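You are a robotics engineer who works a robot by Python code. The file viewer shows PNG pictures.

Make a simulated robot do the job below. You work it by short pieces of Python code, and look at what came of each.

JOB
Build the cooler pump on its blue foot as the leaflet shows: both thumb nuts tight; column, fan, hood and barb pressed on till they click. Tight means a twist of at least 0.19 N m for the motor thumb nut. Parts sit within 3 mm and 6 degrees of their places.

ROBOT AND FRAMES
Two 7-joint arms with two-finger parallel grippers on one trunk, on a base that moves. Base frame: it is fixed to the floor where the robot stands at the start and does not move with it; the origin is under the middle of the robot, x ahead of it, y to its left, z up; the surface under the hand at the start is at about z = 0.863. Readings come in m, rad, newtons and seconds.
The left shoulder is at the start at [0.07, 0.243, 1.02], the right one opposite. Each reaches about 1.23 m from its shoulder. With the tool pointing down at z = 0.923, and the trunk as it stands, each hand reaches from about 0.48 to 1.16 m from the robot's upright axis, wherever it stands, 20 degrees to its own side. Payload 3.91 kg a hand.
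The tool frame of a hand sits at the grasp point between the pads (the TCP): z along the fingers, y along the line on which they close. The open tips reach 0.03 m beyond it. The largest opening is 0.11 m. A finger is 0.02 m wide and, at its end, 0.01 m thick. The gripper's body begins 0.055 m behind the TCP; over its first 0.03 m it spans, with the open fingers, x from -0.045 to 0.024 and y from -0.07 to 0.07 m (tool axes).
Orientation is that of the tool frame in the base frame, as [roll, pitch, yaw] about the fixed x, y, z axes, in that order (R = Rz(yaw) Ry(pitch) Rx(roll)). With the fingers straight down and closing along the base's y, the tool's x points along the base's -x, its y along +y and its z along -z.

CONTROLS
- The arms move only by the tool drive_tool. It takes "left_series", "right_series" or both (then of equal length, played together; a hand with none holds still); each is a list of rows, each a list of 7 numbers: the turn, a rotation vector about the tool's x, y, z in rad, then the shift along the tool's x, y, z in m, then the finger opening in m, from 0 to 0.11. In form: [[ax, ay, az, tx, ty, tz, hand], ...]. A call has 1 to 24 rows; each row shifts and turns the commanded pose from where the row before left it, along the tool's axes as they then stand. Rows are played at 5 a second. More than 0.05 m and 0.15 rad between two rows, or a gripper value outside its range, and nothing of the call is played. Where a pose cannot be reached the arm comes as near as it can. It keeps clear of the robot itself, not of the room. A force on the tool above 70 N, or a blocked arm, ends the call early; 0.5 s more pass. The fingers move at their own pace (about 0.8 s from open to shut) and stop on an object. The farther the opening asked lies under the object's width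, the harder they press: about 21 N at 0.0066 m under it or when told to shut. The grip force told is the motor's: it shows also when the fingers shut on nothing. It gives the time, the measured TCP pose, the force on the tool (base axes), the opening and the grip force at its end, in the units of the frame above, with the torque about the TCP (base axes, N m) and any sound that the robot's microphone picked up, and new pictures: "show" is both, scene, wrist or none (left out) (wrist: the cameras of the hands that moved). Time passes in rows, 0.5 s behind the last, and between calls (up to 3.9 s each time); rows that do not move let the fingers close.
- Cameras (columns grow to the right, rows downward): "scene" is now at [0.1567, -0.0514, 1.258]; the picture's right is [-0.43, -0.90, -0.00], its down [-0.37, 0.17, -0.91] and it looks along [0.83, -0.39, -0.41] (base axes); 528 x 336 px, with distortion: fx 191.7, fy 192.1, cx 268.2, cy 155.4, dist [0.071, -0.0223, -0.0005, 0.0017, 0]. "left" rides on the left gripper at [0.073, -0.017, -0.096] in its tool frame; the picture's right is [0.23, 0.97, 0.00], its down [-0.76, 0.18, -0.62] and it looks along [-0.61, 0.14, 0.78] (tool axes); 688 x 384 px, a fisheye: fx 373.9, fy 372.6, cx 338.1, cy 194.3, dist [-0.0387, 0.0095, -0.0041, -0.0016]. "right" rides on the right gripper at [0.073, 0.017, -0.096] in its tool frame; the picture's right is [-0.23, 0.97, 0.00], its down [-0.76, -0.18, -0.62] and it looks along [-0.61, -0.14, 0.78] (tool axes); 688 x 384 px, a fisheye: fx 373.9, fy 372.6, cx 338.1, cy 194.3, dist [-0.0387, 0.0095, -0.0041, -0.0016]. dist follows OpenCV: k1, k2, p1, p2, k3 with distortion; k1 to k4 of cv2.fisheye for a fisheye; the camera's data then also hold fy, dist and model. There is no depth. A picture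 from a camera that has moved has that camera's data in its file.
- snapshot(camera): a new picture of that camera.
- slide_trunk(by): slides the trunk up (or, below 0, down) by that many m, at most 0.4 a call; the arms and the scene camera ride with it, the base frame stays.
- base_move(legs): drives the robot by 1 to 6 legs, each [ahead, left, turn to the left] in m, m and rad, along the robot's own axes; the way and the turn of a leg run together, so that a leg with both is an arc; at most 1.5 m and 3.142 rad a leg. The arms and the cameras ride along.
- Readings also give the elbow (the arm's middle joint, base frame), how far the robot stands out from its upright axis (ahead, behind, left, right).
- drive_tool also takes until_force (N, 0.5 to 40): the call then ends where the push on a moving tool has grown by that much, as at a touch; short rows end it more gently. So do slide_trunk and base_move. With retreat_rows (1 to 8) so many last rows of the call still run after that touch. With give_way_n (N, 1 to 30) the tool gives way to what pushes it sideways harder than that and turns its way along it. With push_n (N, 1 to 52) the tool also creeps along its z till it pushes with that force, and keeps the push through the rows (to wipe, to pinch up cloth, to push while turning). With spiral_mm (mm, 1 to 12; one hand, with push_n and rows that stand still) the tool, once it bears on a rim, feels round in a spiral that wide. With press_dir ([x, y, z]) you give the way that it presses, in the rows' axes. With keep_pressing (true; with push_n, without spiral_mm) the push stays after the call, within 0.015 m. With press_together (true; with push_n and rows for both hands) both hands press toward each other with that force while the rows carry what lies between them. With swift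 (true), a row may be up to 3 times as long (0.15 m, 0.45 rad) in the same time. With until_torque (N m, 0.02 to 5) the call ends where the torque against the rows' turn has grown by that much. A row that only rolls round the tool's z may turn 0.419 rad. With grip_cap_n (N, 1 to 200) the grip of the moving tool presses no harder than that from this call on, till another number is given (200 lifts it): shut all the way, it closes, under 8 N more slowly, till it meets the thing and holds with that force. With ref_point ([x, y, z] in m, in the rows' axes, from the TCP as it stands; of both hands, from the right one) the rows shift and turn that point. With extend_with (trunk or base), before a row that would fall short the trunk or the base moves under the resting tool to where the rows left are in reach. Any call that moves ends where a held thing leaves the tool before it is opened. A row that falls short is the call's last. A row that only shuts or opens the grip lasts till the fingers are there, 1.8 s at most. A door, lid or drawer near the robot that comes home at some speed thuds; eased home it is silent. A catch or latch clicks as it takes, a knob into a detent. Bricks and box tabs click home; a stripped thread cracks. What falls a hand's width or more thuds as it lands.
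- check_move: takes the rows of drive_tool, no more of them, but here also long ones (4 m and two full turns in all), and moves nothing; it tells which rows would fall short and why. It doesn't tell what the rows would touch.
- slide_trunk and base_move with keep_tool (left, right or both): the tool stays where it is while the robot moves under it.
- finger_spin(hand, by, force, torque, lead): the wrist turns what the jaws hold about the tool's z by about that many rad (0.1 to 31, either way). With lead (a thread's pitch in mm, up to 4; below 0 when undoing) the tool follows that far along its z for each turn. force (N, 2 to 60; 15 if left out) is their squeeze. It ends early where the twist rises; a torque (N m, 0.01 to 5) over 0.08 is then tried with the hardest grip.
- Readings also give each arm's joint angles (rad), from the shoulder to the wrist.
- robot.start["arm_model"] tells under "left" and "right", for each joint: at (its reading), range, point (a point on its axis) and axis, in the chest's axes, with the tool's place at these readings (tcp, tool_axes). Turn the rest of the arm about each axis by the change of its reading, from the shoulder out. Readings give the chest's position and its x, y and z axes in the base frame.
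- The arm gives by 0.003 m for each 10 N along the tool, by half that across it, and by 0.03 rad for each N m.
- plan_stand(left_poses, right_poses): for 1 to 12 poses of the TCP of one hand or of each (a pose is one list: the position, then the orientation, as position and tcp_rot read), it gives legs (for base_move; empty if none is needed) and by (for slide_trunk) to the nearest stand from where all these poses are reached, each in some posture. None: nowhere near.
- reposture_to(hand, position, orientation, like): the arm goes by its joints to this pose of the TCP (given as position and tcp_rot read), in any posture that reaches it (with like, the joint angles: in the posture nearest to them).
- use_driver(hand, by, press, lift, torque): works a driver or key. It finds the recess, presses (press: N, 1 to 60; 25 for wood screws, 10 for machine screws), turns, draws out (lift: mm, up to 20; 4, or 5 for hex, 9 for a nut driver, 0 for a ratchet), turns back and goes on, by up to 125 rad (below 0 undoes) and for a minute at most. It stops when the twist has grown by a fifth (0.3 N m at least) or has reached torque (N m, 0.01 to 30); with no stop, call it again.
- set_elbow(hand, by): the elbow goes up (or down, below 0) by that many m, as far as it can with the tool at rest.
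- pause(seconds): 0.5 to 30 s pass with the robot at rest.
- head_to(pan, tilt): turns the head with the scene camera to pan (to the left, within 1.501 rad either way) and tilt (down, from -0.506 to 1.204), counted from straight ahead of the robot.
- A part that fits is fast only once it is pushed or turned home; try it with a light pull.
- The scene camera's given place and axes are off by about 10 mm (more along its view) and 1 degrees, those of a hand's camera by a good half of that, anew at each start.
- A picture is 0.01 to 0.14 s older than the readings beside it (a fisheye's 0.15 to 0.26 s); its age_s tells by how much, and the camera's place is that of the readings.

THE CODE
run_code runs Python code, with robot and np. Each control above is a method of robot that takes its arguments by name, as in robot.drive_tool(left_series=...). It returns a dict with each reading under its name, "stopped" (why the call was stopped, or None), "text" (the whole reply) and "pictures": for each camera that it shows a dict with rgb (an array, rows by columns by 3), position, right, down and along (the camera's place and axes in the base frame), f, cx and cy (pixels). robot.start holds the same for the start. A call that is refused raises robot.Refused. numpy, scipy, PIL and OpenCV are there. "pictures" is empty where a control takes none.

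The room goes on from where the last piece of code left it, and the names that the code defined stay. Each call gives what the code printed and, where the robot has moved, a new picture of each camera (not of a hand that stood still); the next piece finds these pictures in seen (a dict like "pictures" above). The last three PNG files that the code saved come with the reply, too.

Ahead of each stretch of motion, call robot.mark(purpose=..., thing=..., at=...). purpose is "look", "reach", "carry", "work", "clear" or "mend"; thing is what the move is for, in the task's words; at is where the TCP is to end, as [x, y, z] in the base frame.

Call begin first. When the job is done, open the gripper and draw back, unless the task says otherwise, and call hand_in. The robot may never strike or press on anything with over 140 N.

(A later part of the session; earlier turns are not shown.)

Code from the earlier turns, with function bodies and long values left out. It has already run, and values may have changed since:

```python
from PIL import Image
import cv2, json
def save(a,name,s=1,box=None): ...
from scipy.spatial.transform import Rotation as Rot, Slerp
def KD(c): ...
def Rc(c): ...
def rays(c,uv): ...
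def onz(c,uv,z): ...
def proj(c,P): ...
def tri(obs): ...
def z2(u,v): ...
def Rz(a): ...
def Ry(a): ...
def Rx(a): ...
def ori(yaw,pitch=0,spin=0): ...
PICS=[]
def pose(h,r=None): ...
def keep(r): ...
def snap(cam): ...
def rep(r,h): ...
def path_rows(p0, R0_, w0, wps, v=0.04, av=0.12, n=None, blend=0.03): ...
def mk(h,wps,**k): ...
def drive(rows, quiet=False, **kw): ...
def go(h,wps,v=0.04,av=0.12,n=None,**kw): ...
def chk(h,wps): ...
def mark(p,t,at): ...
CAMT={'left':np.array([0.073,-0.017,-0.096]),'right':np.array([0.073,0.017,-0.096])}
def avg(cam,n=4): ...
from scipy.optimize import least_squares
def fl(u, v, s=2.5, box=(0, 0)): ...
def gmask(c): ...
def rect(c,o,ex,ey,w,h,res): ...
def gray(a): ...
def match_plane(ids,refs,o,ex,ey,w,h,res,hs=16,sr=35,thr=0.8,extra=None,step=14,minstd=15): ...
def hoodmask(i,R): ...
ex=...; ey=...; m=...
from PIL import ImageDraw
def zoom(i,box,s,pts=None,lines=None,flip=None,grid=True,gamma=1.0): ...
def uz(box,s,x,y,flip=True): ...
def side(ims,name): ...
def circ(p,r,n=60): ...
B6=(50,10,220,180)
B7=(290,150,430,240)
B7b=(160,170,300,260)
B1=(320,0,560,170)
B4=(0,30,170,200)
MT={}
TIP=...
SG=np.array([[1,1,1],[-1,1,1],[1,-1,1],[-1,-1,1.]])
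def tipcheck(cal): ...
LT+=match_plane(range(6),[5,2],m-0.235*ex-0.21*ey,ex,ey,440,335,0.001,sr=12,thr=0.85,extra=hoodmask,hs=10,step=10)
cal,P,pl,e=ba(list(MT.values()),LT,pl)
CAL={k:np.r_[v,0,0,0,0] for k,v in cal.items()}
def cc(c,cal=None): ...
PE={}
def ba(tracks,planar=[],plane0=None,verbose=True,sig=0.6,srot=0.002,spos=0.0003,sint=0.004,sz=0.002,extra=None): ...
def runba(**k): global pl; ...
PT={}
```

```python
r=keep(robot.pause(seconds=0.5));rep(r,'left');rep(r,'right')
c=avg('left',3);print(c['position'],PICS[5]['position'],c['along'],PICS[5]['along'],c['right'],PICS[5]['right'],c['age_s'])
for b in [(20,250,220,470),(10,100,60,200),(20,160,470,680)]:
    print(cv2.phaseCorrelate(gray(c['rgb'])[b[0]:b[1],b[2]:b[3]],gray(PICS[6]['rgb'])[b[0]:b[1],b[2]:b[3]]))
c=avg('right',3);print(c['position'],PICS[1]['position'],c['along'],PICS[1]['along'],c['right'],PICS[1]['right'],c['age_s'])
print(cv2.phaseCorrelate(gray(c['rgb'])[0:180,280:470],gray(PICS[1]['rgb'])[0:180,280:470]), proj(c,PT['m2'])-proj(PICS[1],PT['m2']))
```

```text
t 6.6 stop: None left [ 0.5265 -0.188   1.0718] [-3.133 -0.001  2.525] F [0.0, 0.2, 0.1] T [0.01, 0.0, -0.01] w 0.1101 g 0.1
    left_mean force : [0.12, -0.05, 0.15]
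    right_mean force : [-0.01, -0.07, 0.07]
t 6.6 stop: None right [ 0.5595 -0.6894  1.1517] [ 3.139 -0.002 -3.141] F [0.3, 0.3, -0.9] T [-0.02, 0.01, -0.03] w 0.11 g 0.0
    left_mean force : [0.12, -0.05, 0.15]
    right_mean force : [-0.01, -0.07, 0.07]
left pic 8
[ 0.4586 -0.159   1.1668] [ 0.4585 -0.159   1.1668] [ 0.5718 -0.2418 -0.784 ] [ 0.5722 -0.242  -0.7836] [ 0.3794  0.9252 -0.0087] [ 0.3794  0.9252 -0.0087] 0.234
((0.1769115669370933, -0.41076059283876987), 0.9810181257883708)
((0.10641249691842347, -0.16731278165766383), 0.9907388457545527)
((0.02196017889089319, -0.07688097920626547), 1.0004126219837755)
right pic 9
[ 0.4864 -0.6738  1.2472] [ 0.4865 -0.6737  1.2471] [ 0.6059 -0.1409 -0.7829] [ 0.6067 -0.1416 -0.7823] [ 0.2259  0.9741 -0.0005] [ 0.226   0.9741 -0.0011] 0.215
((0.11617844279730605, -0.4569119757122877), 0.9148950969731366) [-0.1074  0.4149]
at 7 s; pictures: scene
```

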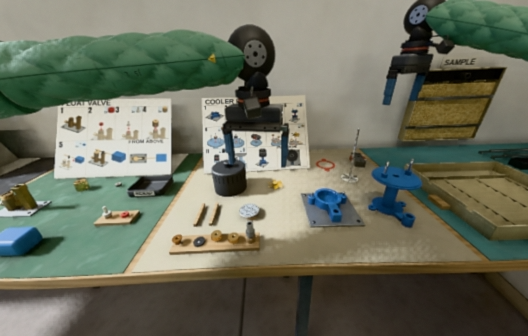

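```python
def go(h,wps,v=0.04,av=0.12,n=None,still=1,**kw):
    rows=mk(h,wps,v=v,av=av,n=n);rows+=[[0,0,0,0,0,0,rows[-1][6]]]*still
    return drive({h:rows},**kw)
def ortho(i,ctr,z,half=0.06,res=0.00015,gamma=1.0,circles=[],pts=[]):
    n=int(2*half/res);o=np.array([ctr[0]+half,ctr[1]+half,z]) # up=+x, left=+y
    a=rect(i,o,np.array([0,-1.,0]),np.array([-1.,0,0]),n,n,res)[0]
    im=Image.fromarray((255*(a/255.)**gamma).astype(np.uint8));d=ImageDraw.Draw(im)
    for x in np.arange(np.ceil((ctr[0]-half)*100),(ctr[0]+half)*100)/100:
        d.text((2,(o[0]-x)/res-5),'%.2f'%x,fill='magenta')
        for y in np.arange(np.ceil((ctr[1]-half)*100),(ctr[1]+half)*100)/100:
            X,Y=(o[1]-y)/res,(o[0]-x)/res;d.rectangle([X-1,Y-1,X,Y],fill='magenta');d.text((X-12,2),'%.2f'%y,fill='magenta')
    for (x,y,r) in circles:
        for q in circ([x,y,0],r,max(16,int(r/res/2))): X,Y=(o[1]-q[1])/res,(o[0]-q[0])/res;d.rectangle([X-1,Y-1,X,Y],fill='lime')
    for q in pts:
        X,Y=(o[1]-q[1])/res,(o[0]-q[0])/res;d.line([(X-5,Y),(X+5,Y)],fill='lime');d.line([(X,Y-5),(X,Y+5)],fill='lime')
    return im
def uo(ctr,X,Y,half=0.06,res=0.00015): return np.array([ctr[0]+half-Y*res,ctr[1]+half-X*res])
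mark('reach','strainer',[0.573,-0.175,0.90])
r=go('left',[([0.570,-0.175,0.965],ori(-1.15),0.075)])
c=avg('left')
save(c['rgb'][::-1,::-1],'b.png',2.5)
side([ortho(i,PT['strainer'],0.873,0.04,0.0001) for i in (8,c['id'])],'a.png')
```

```text
t 8.5 stop: None left [ 0.567  -0.1765  0.9627] [-3.138 -0.004  1.988] F [0.1, -0.2, 0.2] T [0.0, 0.0, 0.01] w 0.0749 g 0.0
    left joints allow a turn about the tool's z of : [0.349, -6.283]
left pic 10
at 9 s; pictures: scene, left, b.png, a.png
```

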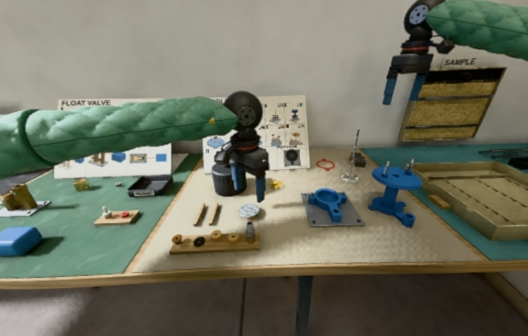

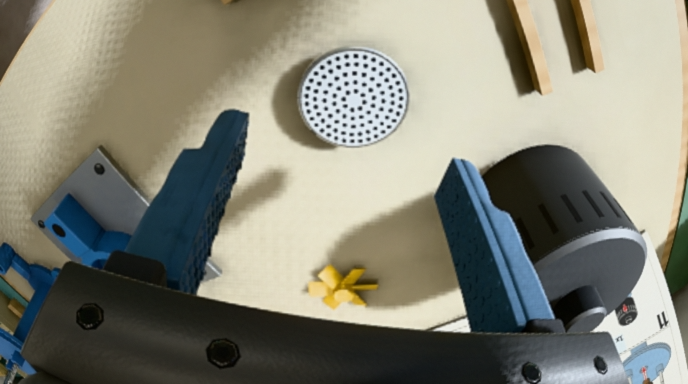

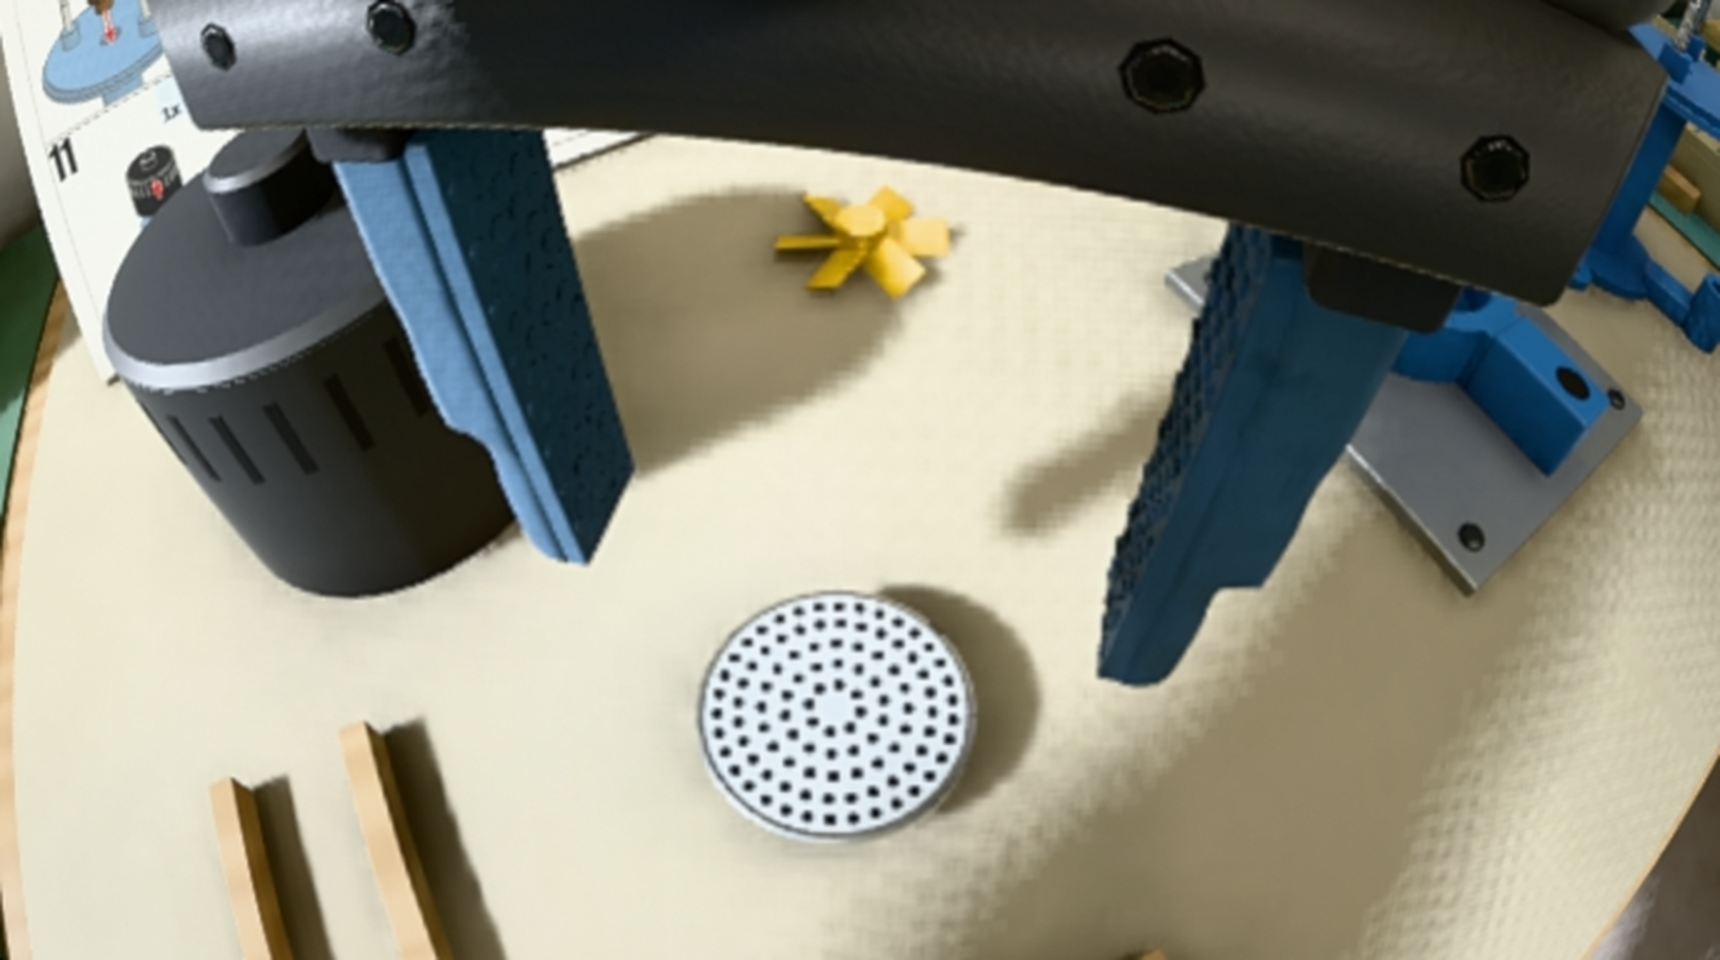

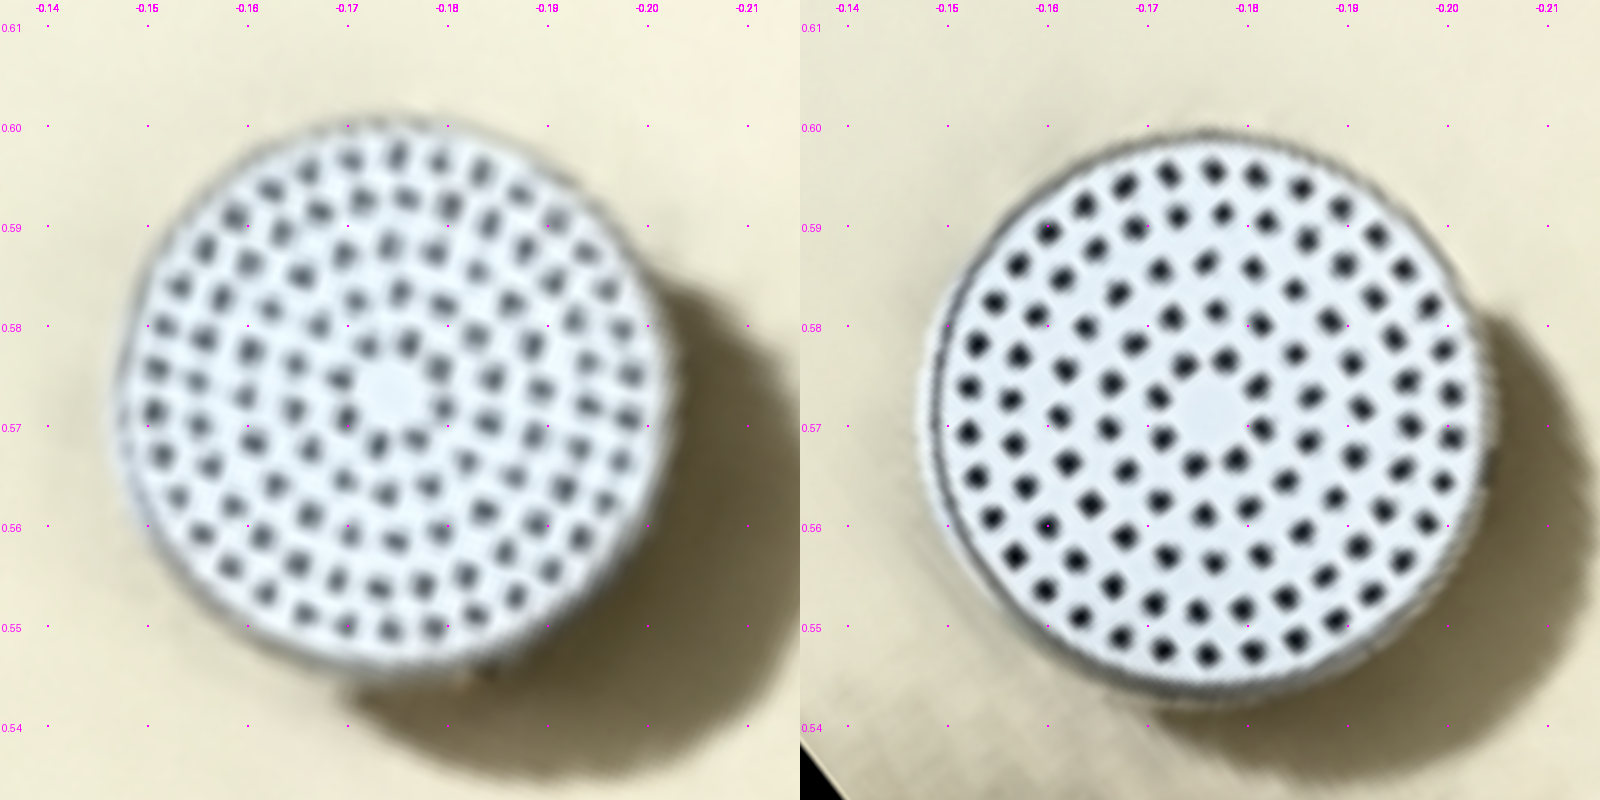

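```python
def Tm(p,R): T=np.eye(4);T[:3,:3]=R;T[:3,3]=p;return T
Ra=ori(-0.406,np.radians(30),-0.23);Rb=ori(-0.46,np.radians(17),-0.23)
tg=[Tm(np.array([0.645,-0.185,1.17])-Ra@CAMT['left'],Ra),Tm(np.array([0.585,-0.215,1.14])-Rb@CAMT['left'],Rb),Tm([0.525,-0.19,1.07],ori(-0.62)),Tm([0.570,-0.175,0.965],ori(-1.15))]
ms=[Tm(PICS[i]['tp'],PICS[i]['tR']) for i in (2,3,4,8,10)]
C=ms[0]
for k in range(4):
    C=C@np.linalg.inv(ms[k])@tg[k]
    print('vs chain',(ms[k+1]-C)[:3,3],Rot.from_matrix(ms[k+1][:3,:3]@C[:3,:3].T).as_rotvec(),'vs target',(ms[k+1]-tg[k])[:3,3],Rot.from_matrix(ms[k+1][:3,:3]@tg[k][:3,:3].T).as_rotvec())
def px(i,xy,z): return tuple(proj(cc(i),[xy[0],xy[1],z]))
ctr=PT['strainer'].copy()
for k,(a,b) in enumerate([((392,394),(410,412)),((398,156),(414,171)),((390,630),(407,655)),((154,412),(168,433)),((630,419),(652,438))]):
    MT['st%d'%k]=[(5,px(8,uo(ctr,*a,0.04,0.0001),0.873)+np.array([0.1,-0.3])),(10,px(10,uo(ctr,*b,0.04,0.0001),0.873))]
MT['fan'].append((10,fl(860,219)));MT['scrFL'].append((10,fl(1471,536)));MT['scrFR'].append((10,fl(1616,399)));MT['outlet'].append((10,fl(1572,382)));MT['plFL'].append((10,fl(1475,588)));MT['plBL'].append((10,fl(1168,271)))
runba(srot=0.003)
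```

```text
vs chain [-0.0002  0.0004  0.0023] [ 0.0028 -0.0003  0.0018] vs target [-0.0002  0.0004  0.0023] [ 0.0028 -0.0003  0.0018]
vs chain [ 0.0014 -0.0016  0.0009] [ 0.0016 -0.0076  0.0025] vs target [ 0.0016 -0.002  -0.0012] [-0.0011 -0.0073  0.0007]
vs chain [ 0.0027 -0.      0.0017] [-0.0048 -0.0018  0.0059] vs target [0.0015 0.002  0.0018] [-0.0064  0.0058  0.0034]
vs chain [-0.0001 -0.0018 -0.0006] [-0.0026  0.0031  0.0023] vs target [-0.003  -0.0015 -0.0023] [ 0.0022  0.0049 -0.0036]
left [ 0.0065 -0.0001 -0.0112 -0.004  -0.0051  0.0093 -0.0001 -0.0009  0.0032 -0.0001] 
   +- [0.0043 0.0047 0.0019 0.0006 0.001  0.0013 0.003  0.0035 0.0034 0.0016]
right [ 0.0025 -0.0034 -0.0013  0.0014 -0.0001  0.0036 -0.001   0.001  -0.0017 -0.0006] 
   +- [0.006  0.0055 0.002  0.0008 0.0012 0.0013 0.0033 0.0036 0.0036 0.0018]
scene [-0.0214 -0.0138  0.014  -0.0034  0.0117  0.0066 -0.0004 -0.0005 -0.0021 -0.0003] 
   +- [0.0075 0.0081 0.004  0.0052 0.0046 0.0035 0.0038 0.0038 0.0038 0.0019]
tip [0.0096 0.0551 0.0296] cost 32.29893814483908
0 115 0.12 [-1.2  0.3  0.4  0.   0.  -0. ]
1 56 0.16 [-0.1 -0.2  1.9 -0.   0.  -0. ]
2 33 0.07 [ 2.   0.3  2.1  0.1 -0.1 -0. ]
3 91 0.11 [ 1.6 -4.1 -1.2 -0.3 -0.1  0.2]
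4 68 0.15 [-5.4  7.1  0.2  0.3  0.2 -0.2]
5 18 0.17 [ 1.9 -2.1  0.2 -0.  -0.1 -0.1]
7 8 0.23 [ 0.7 -0.6 -0.  -0.  -0.   0. ]
10 11 0.11 [1.  0.8 0.1 0.  0.  0.1]
outlet [ 0.4473 -0.3702  0.8954] [0.2 0.2 0.2]
scrFL [ 0.4611 -0.3131  0.8702] [0.2 0.3 0.1]
scrFR [ 0.4148 -0.4188  0.8702] [0.1 0.1 0.1]
plFL [ 0.4548 -0.2988  0.8683] [0.4 0.2 0.3]
plFR [ 0.3995 -0.426   0.868 ] [0.  0.1]
plBL [ 0.5801 -0.354   0.8675] [0.1 0.3 0.1]
strainer [ 0.5705 -0.1747  0.876 ] [0.1 0.3]
bush [0.5474 0.0099 0.8859] [0. 0.]
fan [ 0.6658 -0.3053  0.8734] [0.2 0.7 0.5]
knob [ 0.7272 -0.1614  0.9571] [0.2 0.1]
m1 [ 0.6389 -0.6728  0.8852] [0.  0.1]
m2 [ 0.6668 -0.6917  0.8859] [0.2 0.3]
m3 [ 0.6953 -0.7109  0.8855] [0.1 0.2]
ear1 [ 0.6693 -0.5366  0.8618] [0.2 0.2]
st0 [ 0.5699 -0.1741  0.8782] [0.1 0.1]
st1 [ 0.5936 -0.1748  0.8774] [0.1 0. ]
st2 [ 0.5464 -0.1738  0.8786] [0.3 0.2]
st3 [ 0.5679 -0.1507  0.8783] [0.2 0.1]
st4 [ 0.5673 -0.1975  0.8784] [0.1 0. ]
at 9 s; pictures: none, as the robot has not moved
```

```python
mark('reach','strainer',[0.570,-0.1742,0.905])
r=go('left',[([0.570,-0.1742,0.907],ori(-1.15),0.066)],v=0.02,still=2)
c=avg('left')
side([ortho(i,ctr,0.878,0.04,0.0001) for i in (10,c['id'])],'a.png')
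```

```text
t 10.0 stop: None left [ 0.5702 -0.1742  0.9087] [ 3.135 -0.003  1.985] F [0.1, -0.1, -0.1] T [0.03, -0.03, 0.03] w 0.0669 g 0.1
    left_mean force : [0.18, -0.21, 0.37]
    right_mean force : [-0.28, 0.1, 0.43]
    left joints allow a turn about the tool's z of : [0.349, -6.283]
left pic 11
at 10 s; pictures: scene, left, a.png
```

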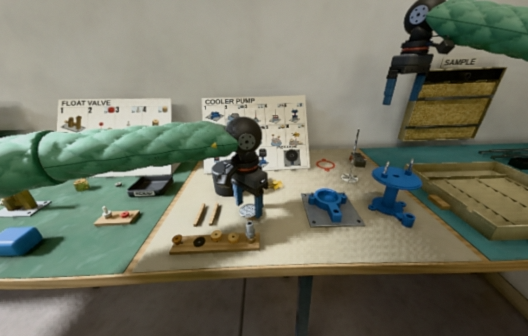

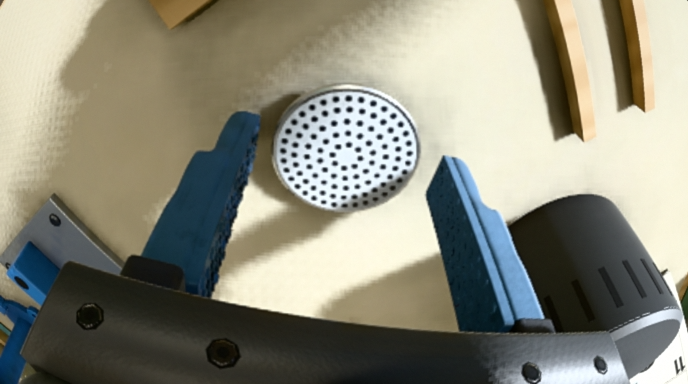

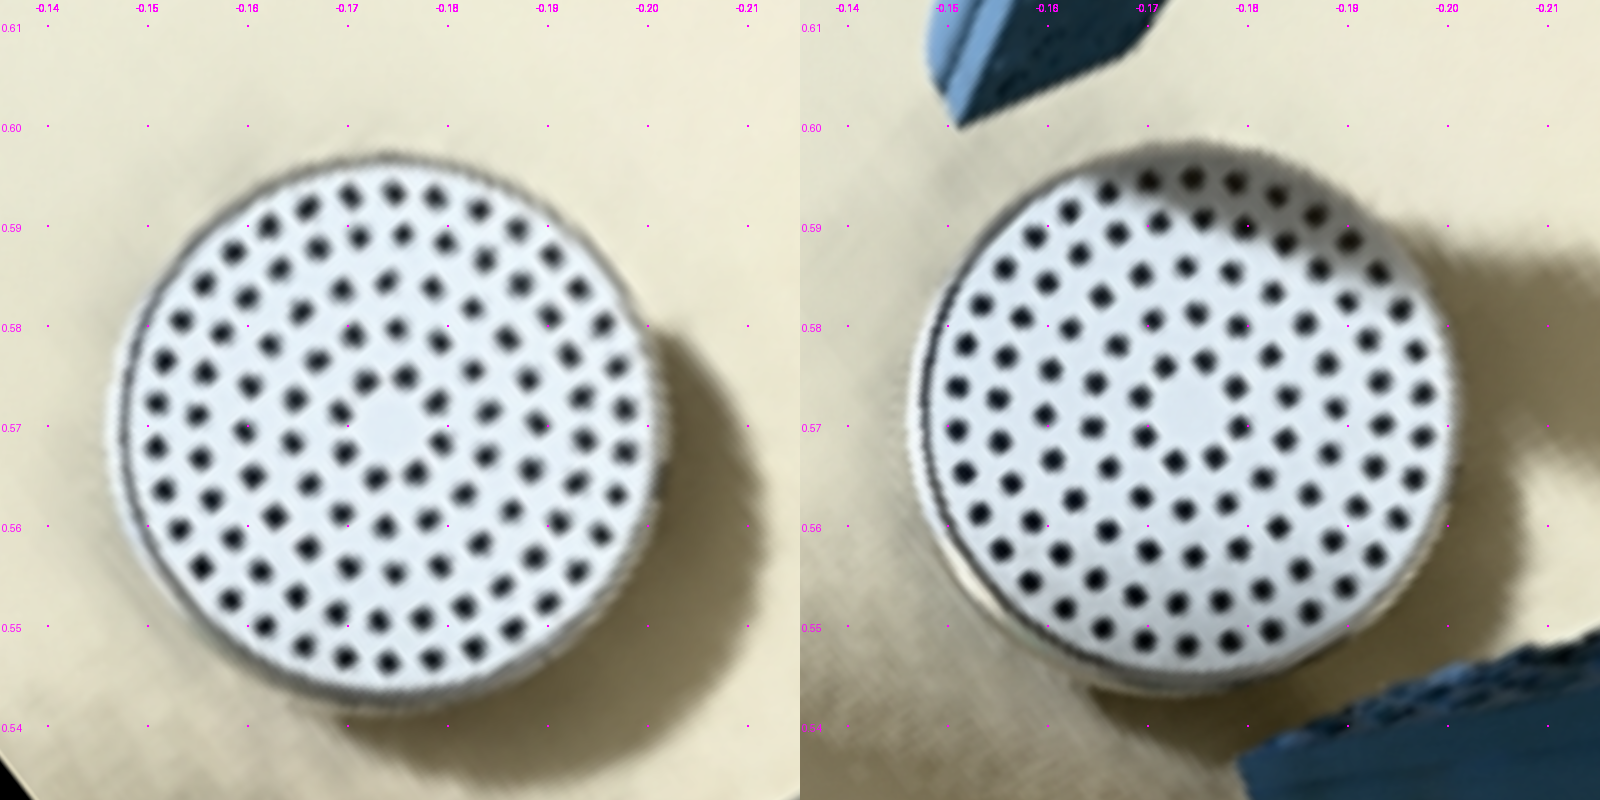

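```python
from scipy import ndimage as ndi
from scipy.spatial import cKDTree
def dots(i,ctr,z,R=0.0255):
    half=0.03;res=0.0001;o=np.array([ctr[0]+half,ctr[1]+half,z])
    g=gray(rect(i,o,np.array([0,-1.,0]),np.array([-1.,0,0]),600,600,res)[0]);g=np.log(g+30)
    d=cv2.GaussianBlur(g,(0,0),14)-cv2.GaussianBlur(g,(0,0),6);d=np.maximum(d-0.3*np.percentile(d,99),0)
    lab,n_=ndi.label(d>0);cm=np.array(ndi.center_of_mass(d,lab,range(1,n_+1)))
    P=np.c_[o[0]-cm[:,0]*res,o[1]-cm[:,1]*res,np.full(n_,z)]
    return P[np.linalg.norm(P[:,:2]-np.array(ctr[:2]),axis=1)<R-0.001]
A=dots(10,[0.5700,-0.1742],0.878);B=dots(11,[0.5715,-0.1742],0.878);C8=dots(5,[0.5700,-0.1742],0.878);print(len(A),len(B),len(C8))
def aff(A,B):
    d,j=cKDTree(B-B.mean(0)).query(A-A.mean(0));ok=d<0.0012;a=A[ok,:2];b=B[j[ok],:2]
    X=np.c_[a-a.mean(0),np.ones(ok.sum())];M=np.linalg.lstsq(X,b,rcond=None)[0];print(ok.sum(),M.ravel(),a.mean(0),'scale',np.sqrt(np.linalg.det(M[:2])),(X@M-b).std())
aff(A,B);aff(A,C8)
for i in (5,10,11): print(cc(i)['position'],PICS[i]['tp'])
def tipsw(i):
    c=PICS[i];return c['tp']+(SG*[0.0096,c['w']/2,0.0296])@c['tR'].T
zoom(11,(230,70,480,230),6,pts=tipsw(11),lines=[circ([0.5714,-0.1742,0.8775],0.0272),circ([0.5714,-0.1742,0.8745],0.0272)]).save('a.png')
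```

```text
104 104 104
104 [ 0.9952 -0.0022  0.0019  0.9939  0.5715 -0.1741] [ 0.5699 -0.1742] scale 0.9945275310791905 5.0508301291763306e-05
104 [ 0.9889 -0.0043  0.0009  0.9928  0.57   -0.1742] [ 0.5699 -0.1742] scale 0.9908708935077825 8.106172807986434e-05
[ 0.4585 -0.1634  1.1565] [ 0.5264 -0.1881  1.0718]
[ 0.5201 -0.1202  1.0498] [ 0.567  -0.1765  0.9627]
[ 0.5248 -0.1178  0.9946] [ 0.5702 -0.1742  0.9087]
at 10 s; pictures: a.png
```

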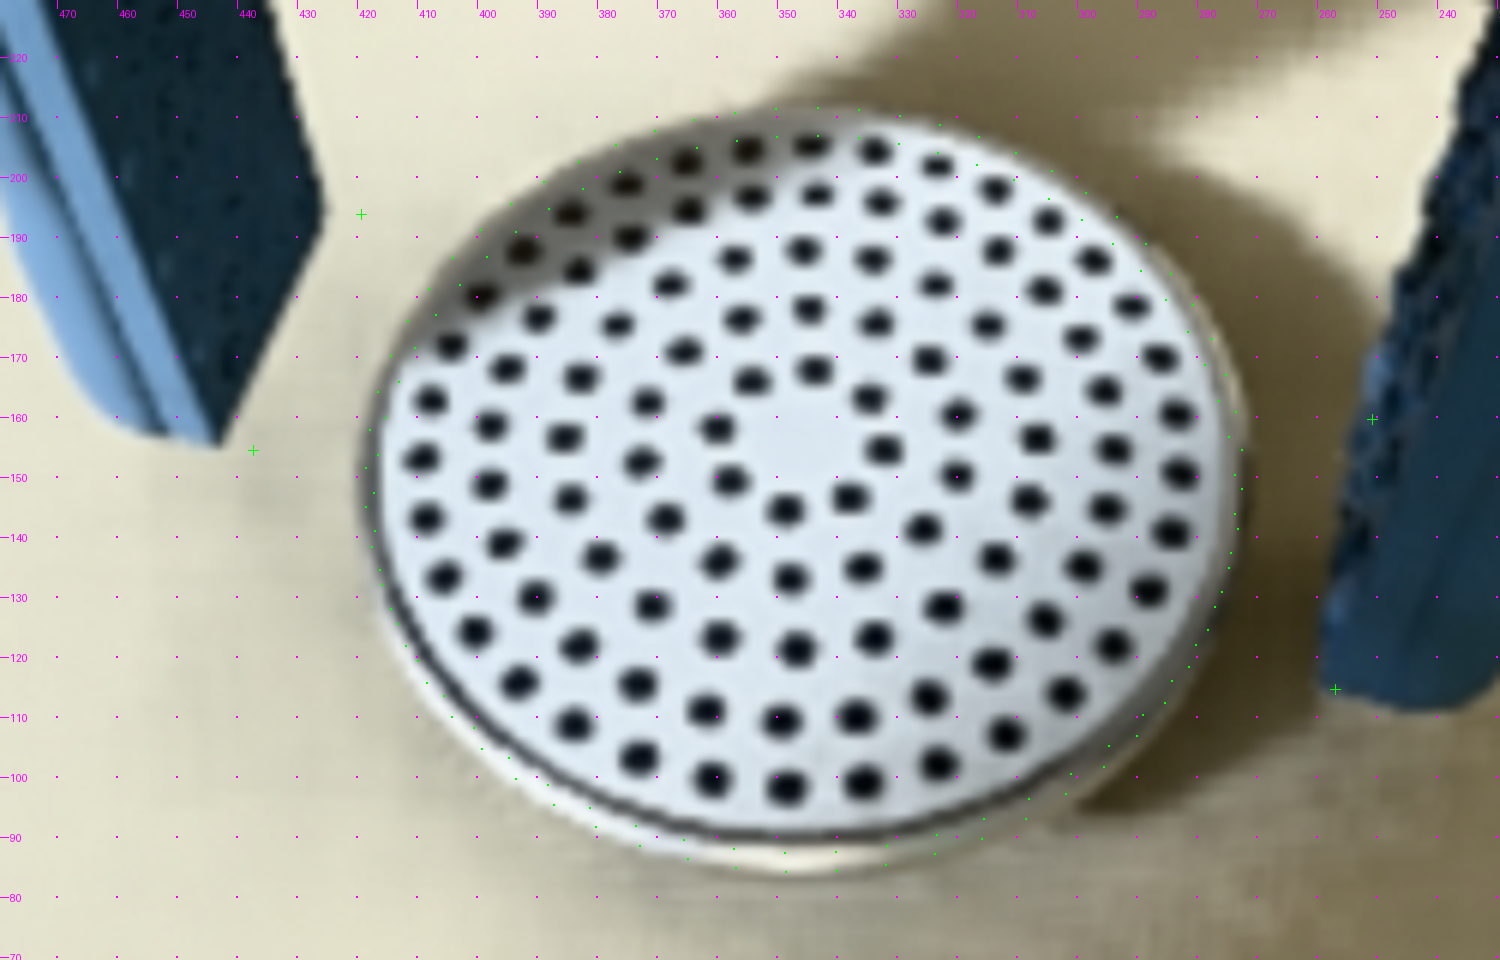

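```python
def rel(h,d,w=None,rot=None,n=None,v=0.02,still=1,**kw):
    p,R=pose(h)
    R2=R if rot is None else Rot.from_rotvec(rot).as_matrix()@R
    return go(h,[(p+np.array(d),R2,w)],v=v,n=n,still=still,**kw)
def grip(h,w,n=1,**kw): return drive({h:[[0,0,0,0,0,0,w]]*n},**kw)
rel('left',[0.0003,0.0002,-0.0045],still=0)
grip('left',0.045,2,grip_cap_n=10)
c=avg('left')
B2=dots(c['id'],[0.5715,-0.1742],0.878);aff(B,B2)
zoom(c['id'],(230,70,480,230),6,pts=tipsw(c['id'])).save('a.png')
zoom(10,(200,70,500,230),4,pts=tipsw(10)).save('b.png')
```

```text
t 10.8 stop: None left [ 0.5702 -0.1739  0.9035] [ 3.137 -0.003  1.985] F [0.1, -0.5, 0.5] T [-0.01, -0.02, 0.01] w 0.0669 g 0.0
    left joints allow a turn about the tool's z of : [0.349, -6.283]
t 12.5 stop: None left [ 0.5699 -0.1738  0.9038] [ 3.134 -0.001  1.988] F [0.7, 1.0, 1.3] T [-0.01, 0.02, 0.0] w 0.055 g 10.0
    left_mean force : [0.23, 0.0, 0.3]
    right_mean force : [-0.02, 0.06, 0.05]
    left joints allow a turn about the tool's z of : [0.349, -6.283]
left pic 12
104 [ 1.0055  0.0047 -0.0067  1.004   0.5718 -0.1741] [ 0.5715 -0.1741] scale 1.0047743758536114 4.9792509628628286e-05
at 12 s; pictures: scene, left, a.png, b.png
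```

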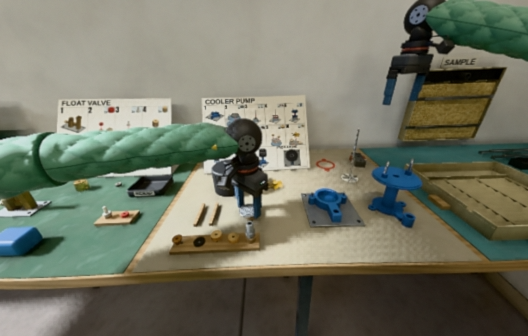

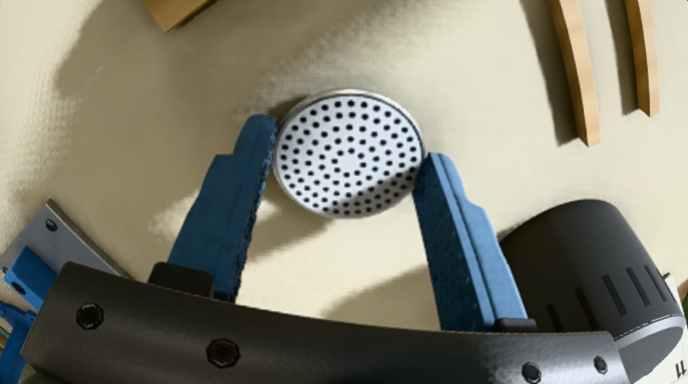

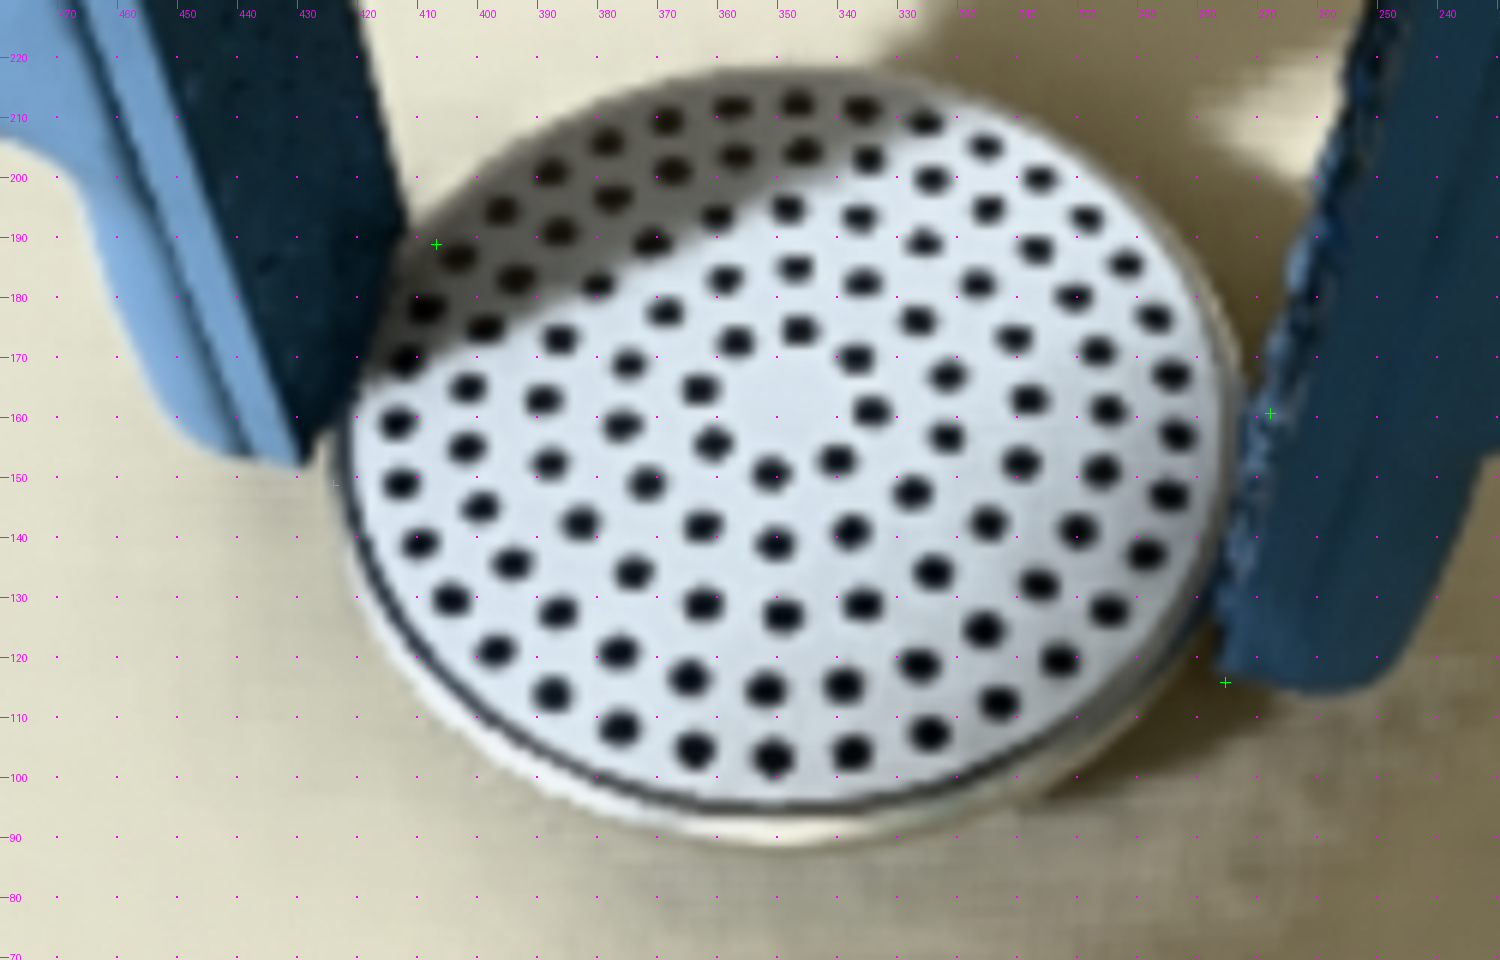

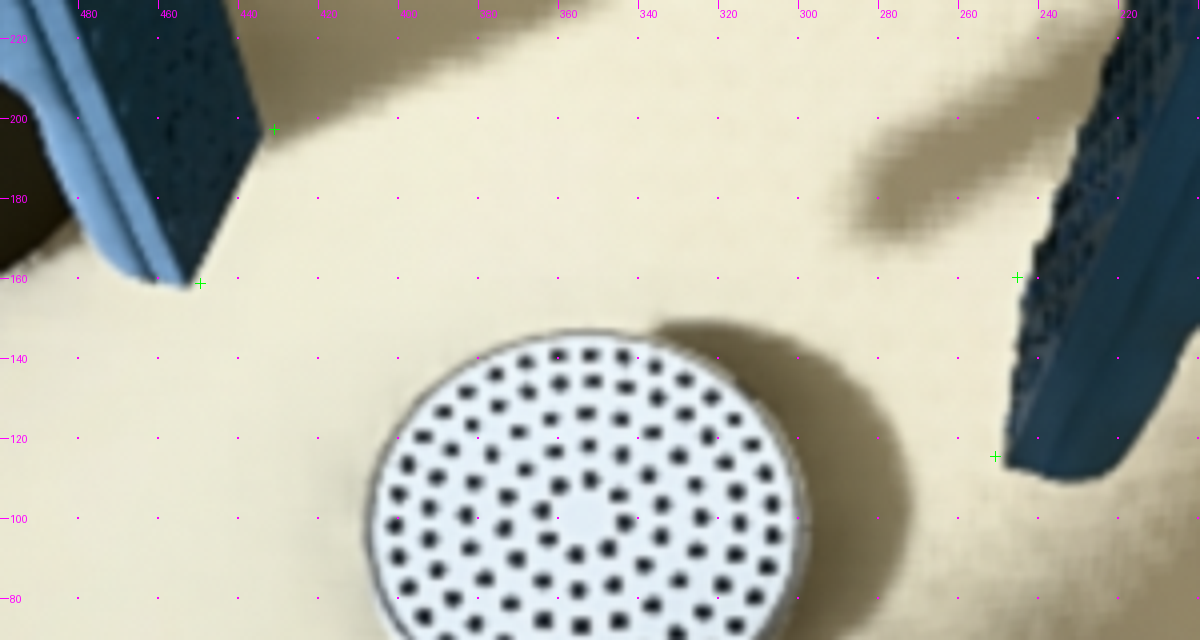

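```python
side([ortho(5,[0.49,-0.39],0.893,0.07,0.000175),ortho(7,[0.49,-0.39],0.893,0.07,0.000175)],'a.png')
```

```text
at 12 s; pictures: a.png
```

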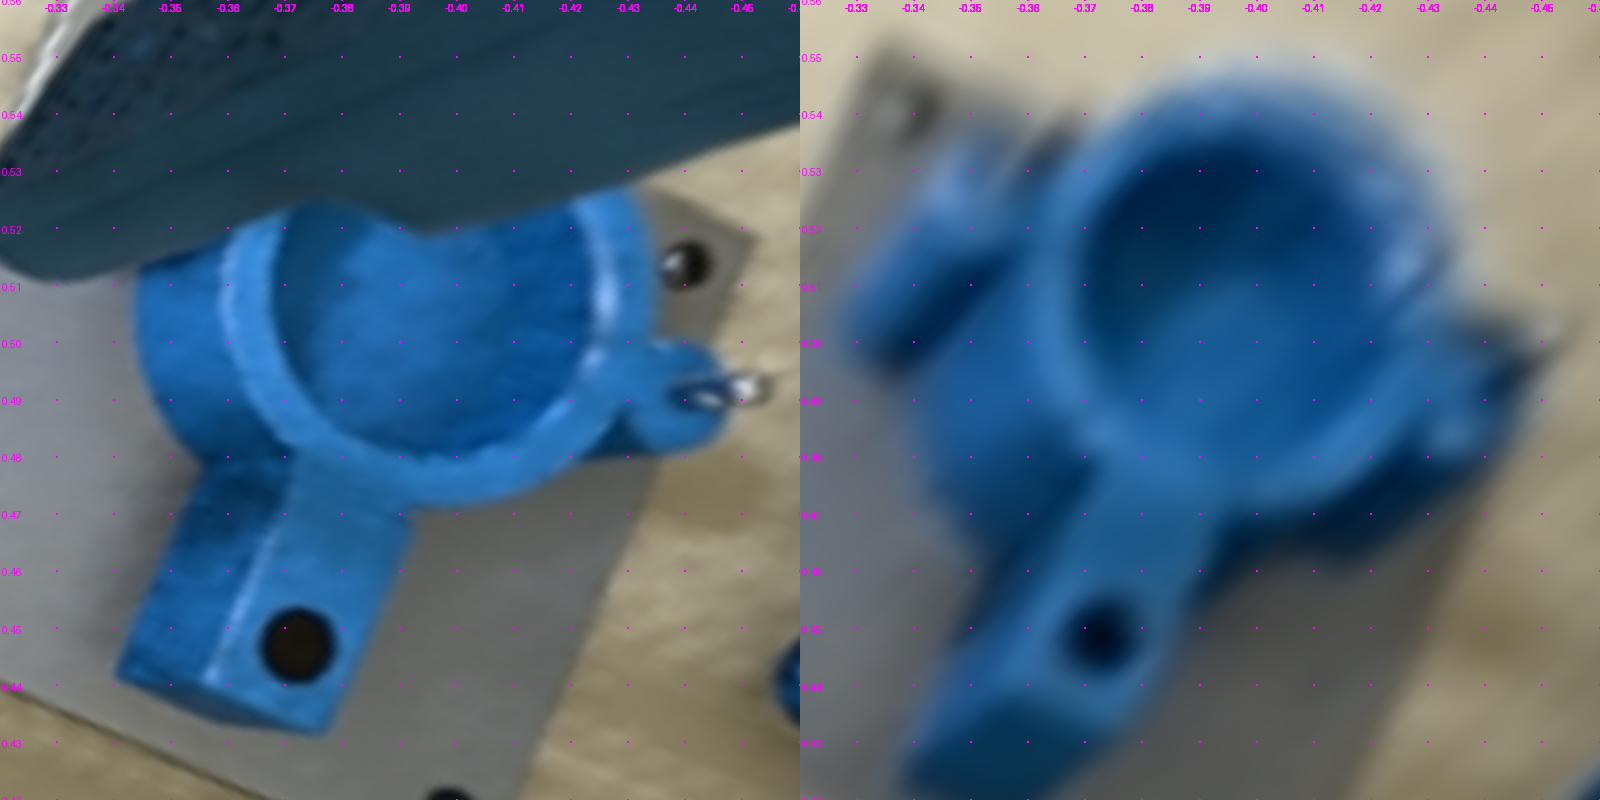

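```python
mark('carry','strainer',[0.508,-0.397,0.925])
p,R=pose('left')
r=go('left',[(p+[0,0,0.03],),(p+[-0.008,-0.035,0.075],),([0.515,-0.36,0.99],ori(-1.15)),([0.508,-0.396,0.98],)],v=0.035,still=2)
c=avg('left')
zoom(c['id'],(180,10,520,250),4.5).save('a.png')
ortho(c['id'],[0.49,-0.39],0.893,0.07,0.00014).save('b.png')
```

```text
t 14.9 stop: None left [ 0.5085 -0.3967  0.9808] [ 3.141 -0.001  1.996] F [0.3, -0.6, -0.3] T [0.02, -0.01, 0.01] w 0.055 g 10.6
    left_mean force : [0.15, 0.04, -0.22]
    right_mean force : [0.73, 0.4, 0.01]
    left joints allow a turn about the tool's z of : [0.524, -5.061]
left pic 13
at 15 s; pictures: scene, left, a.png, b.png
```

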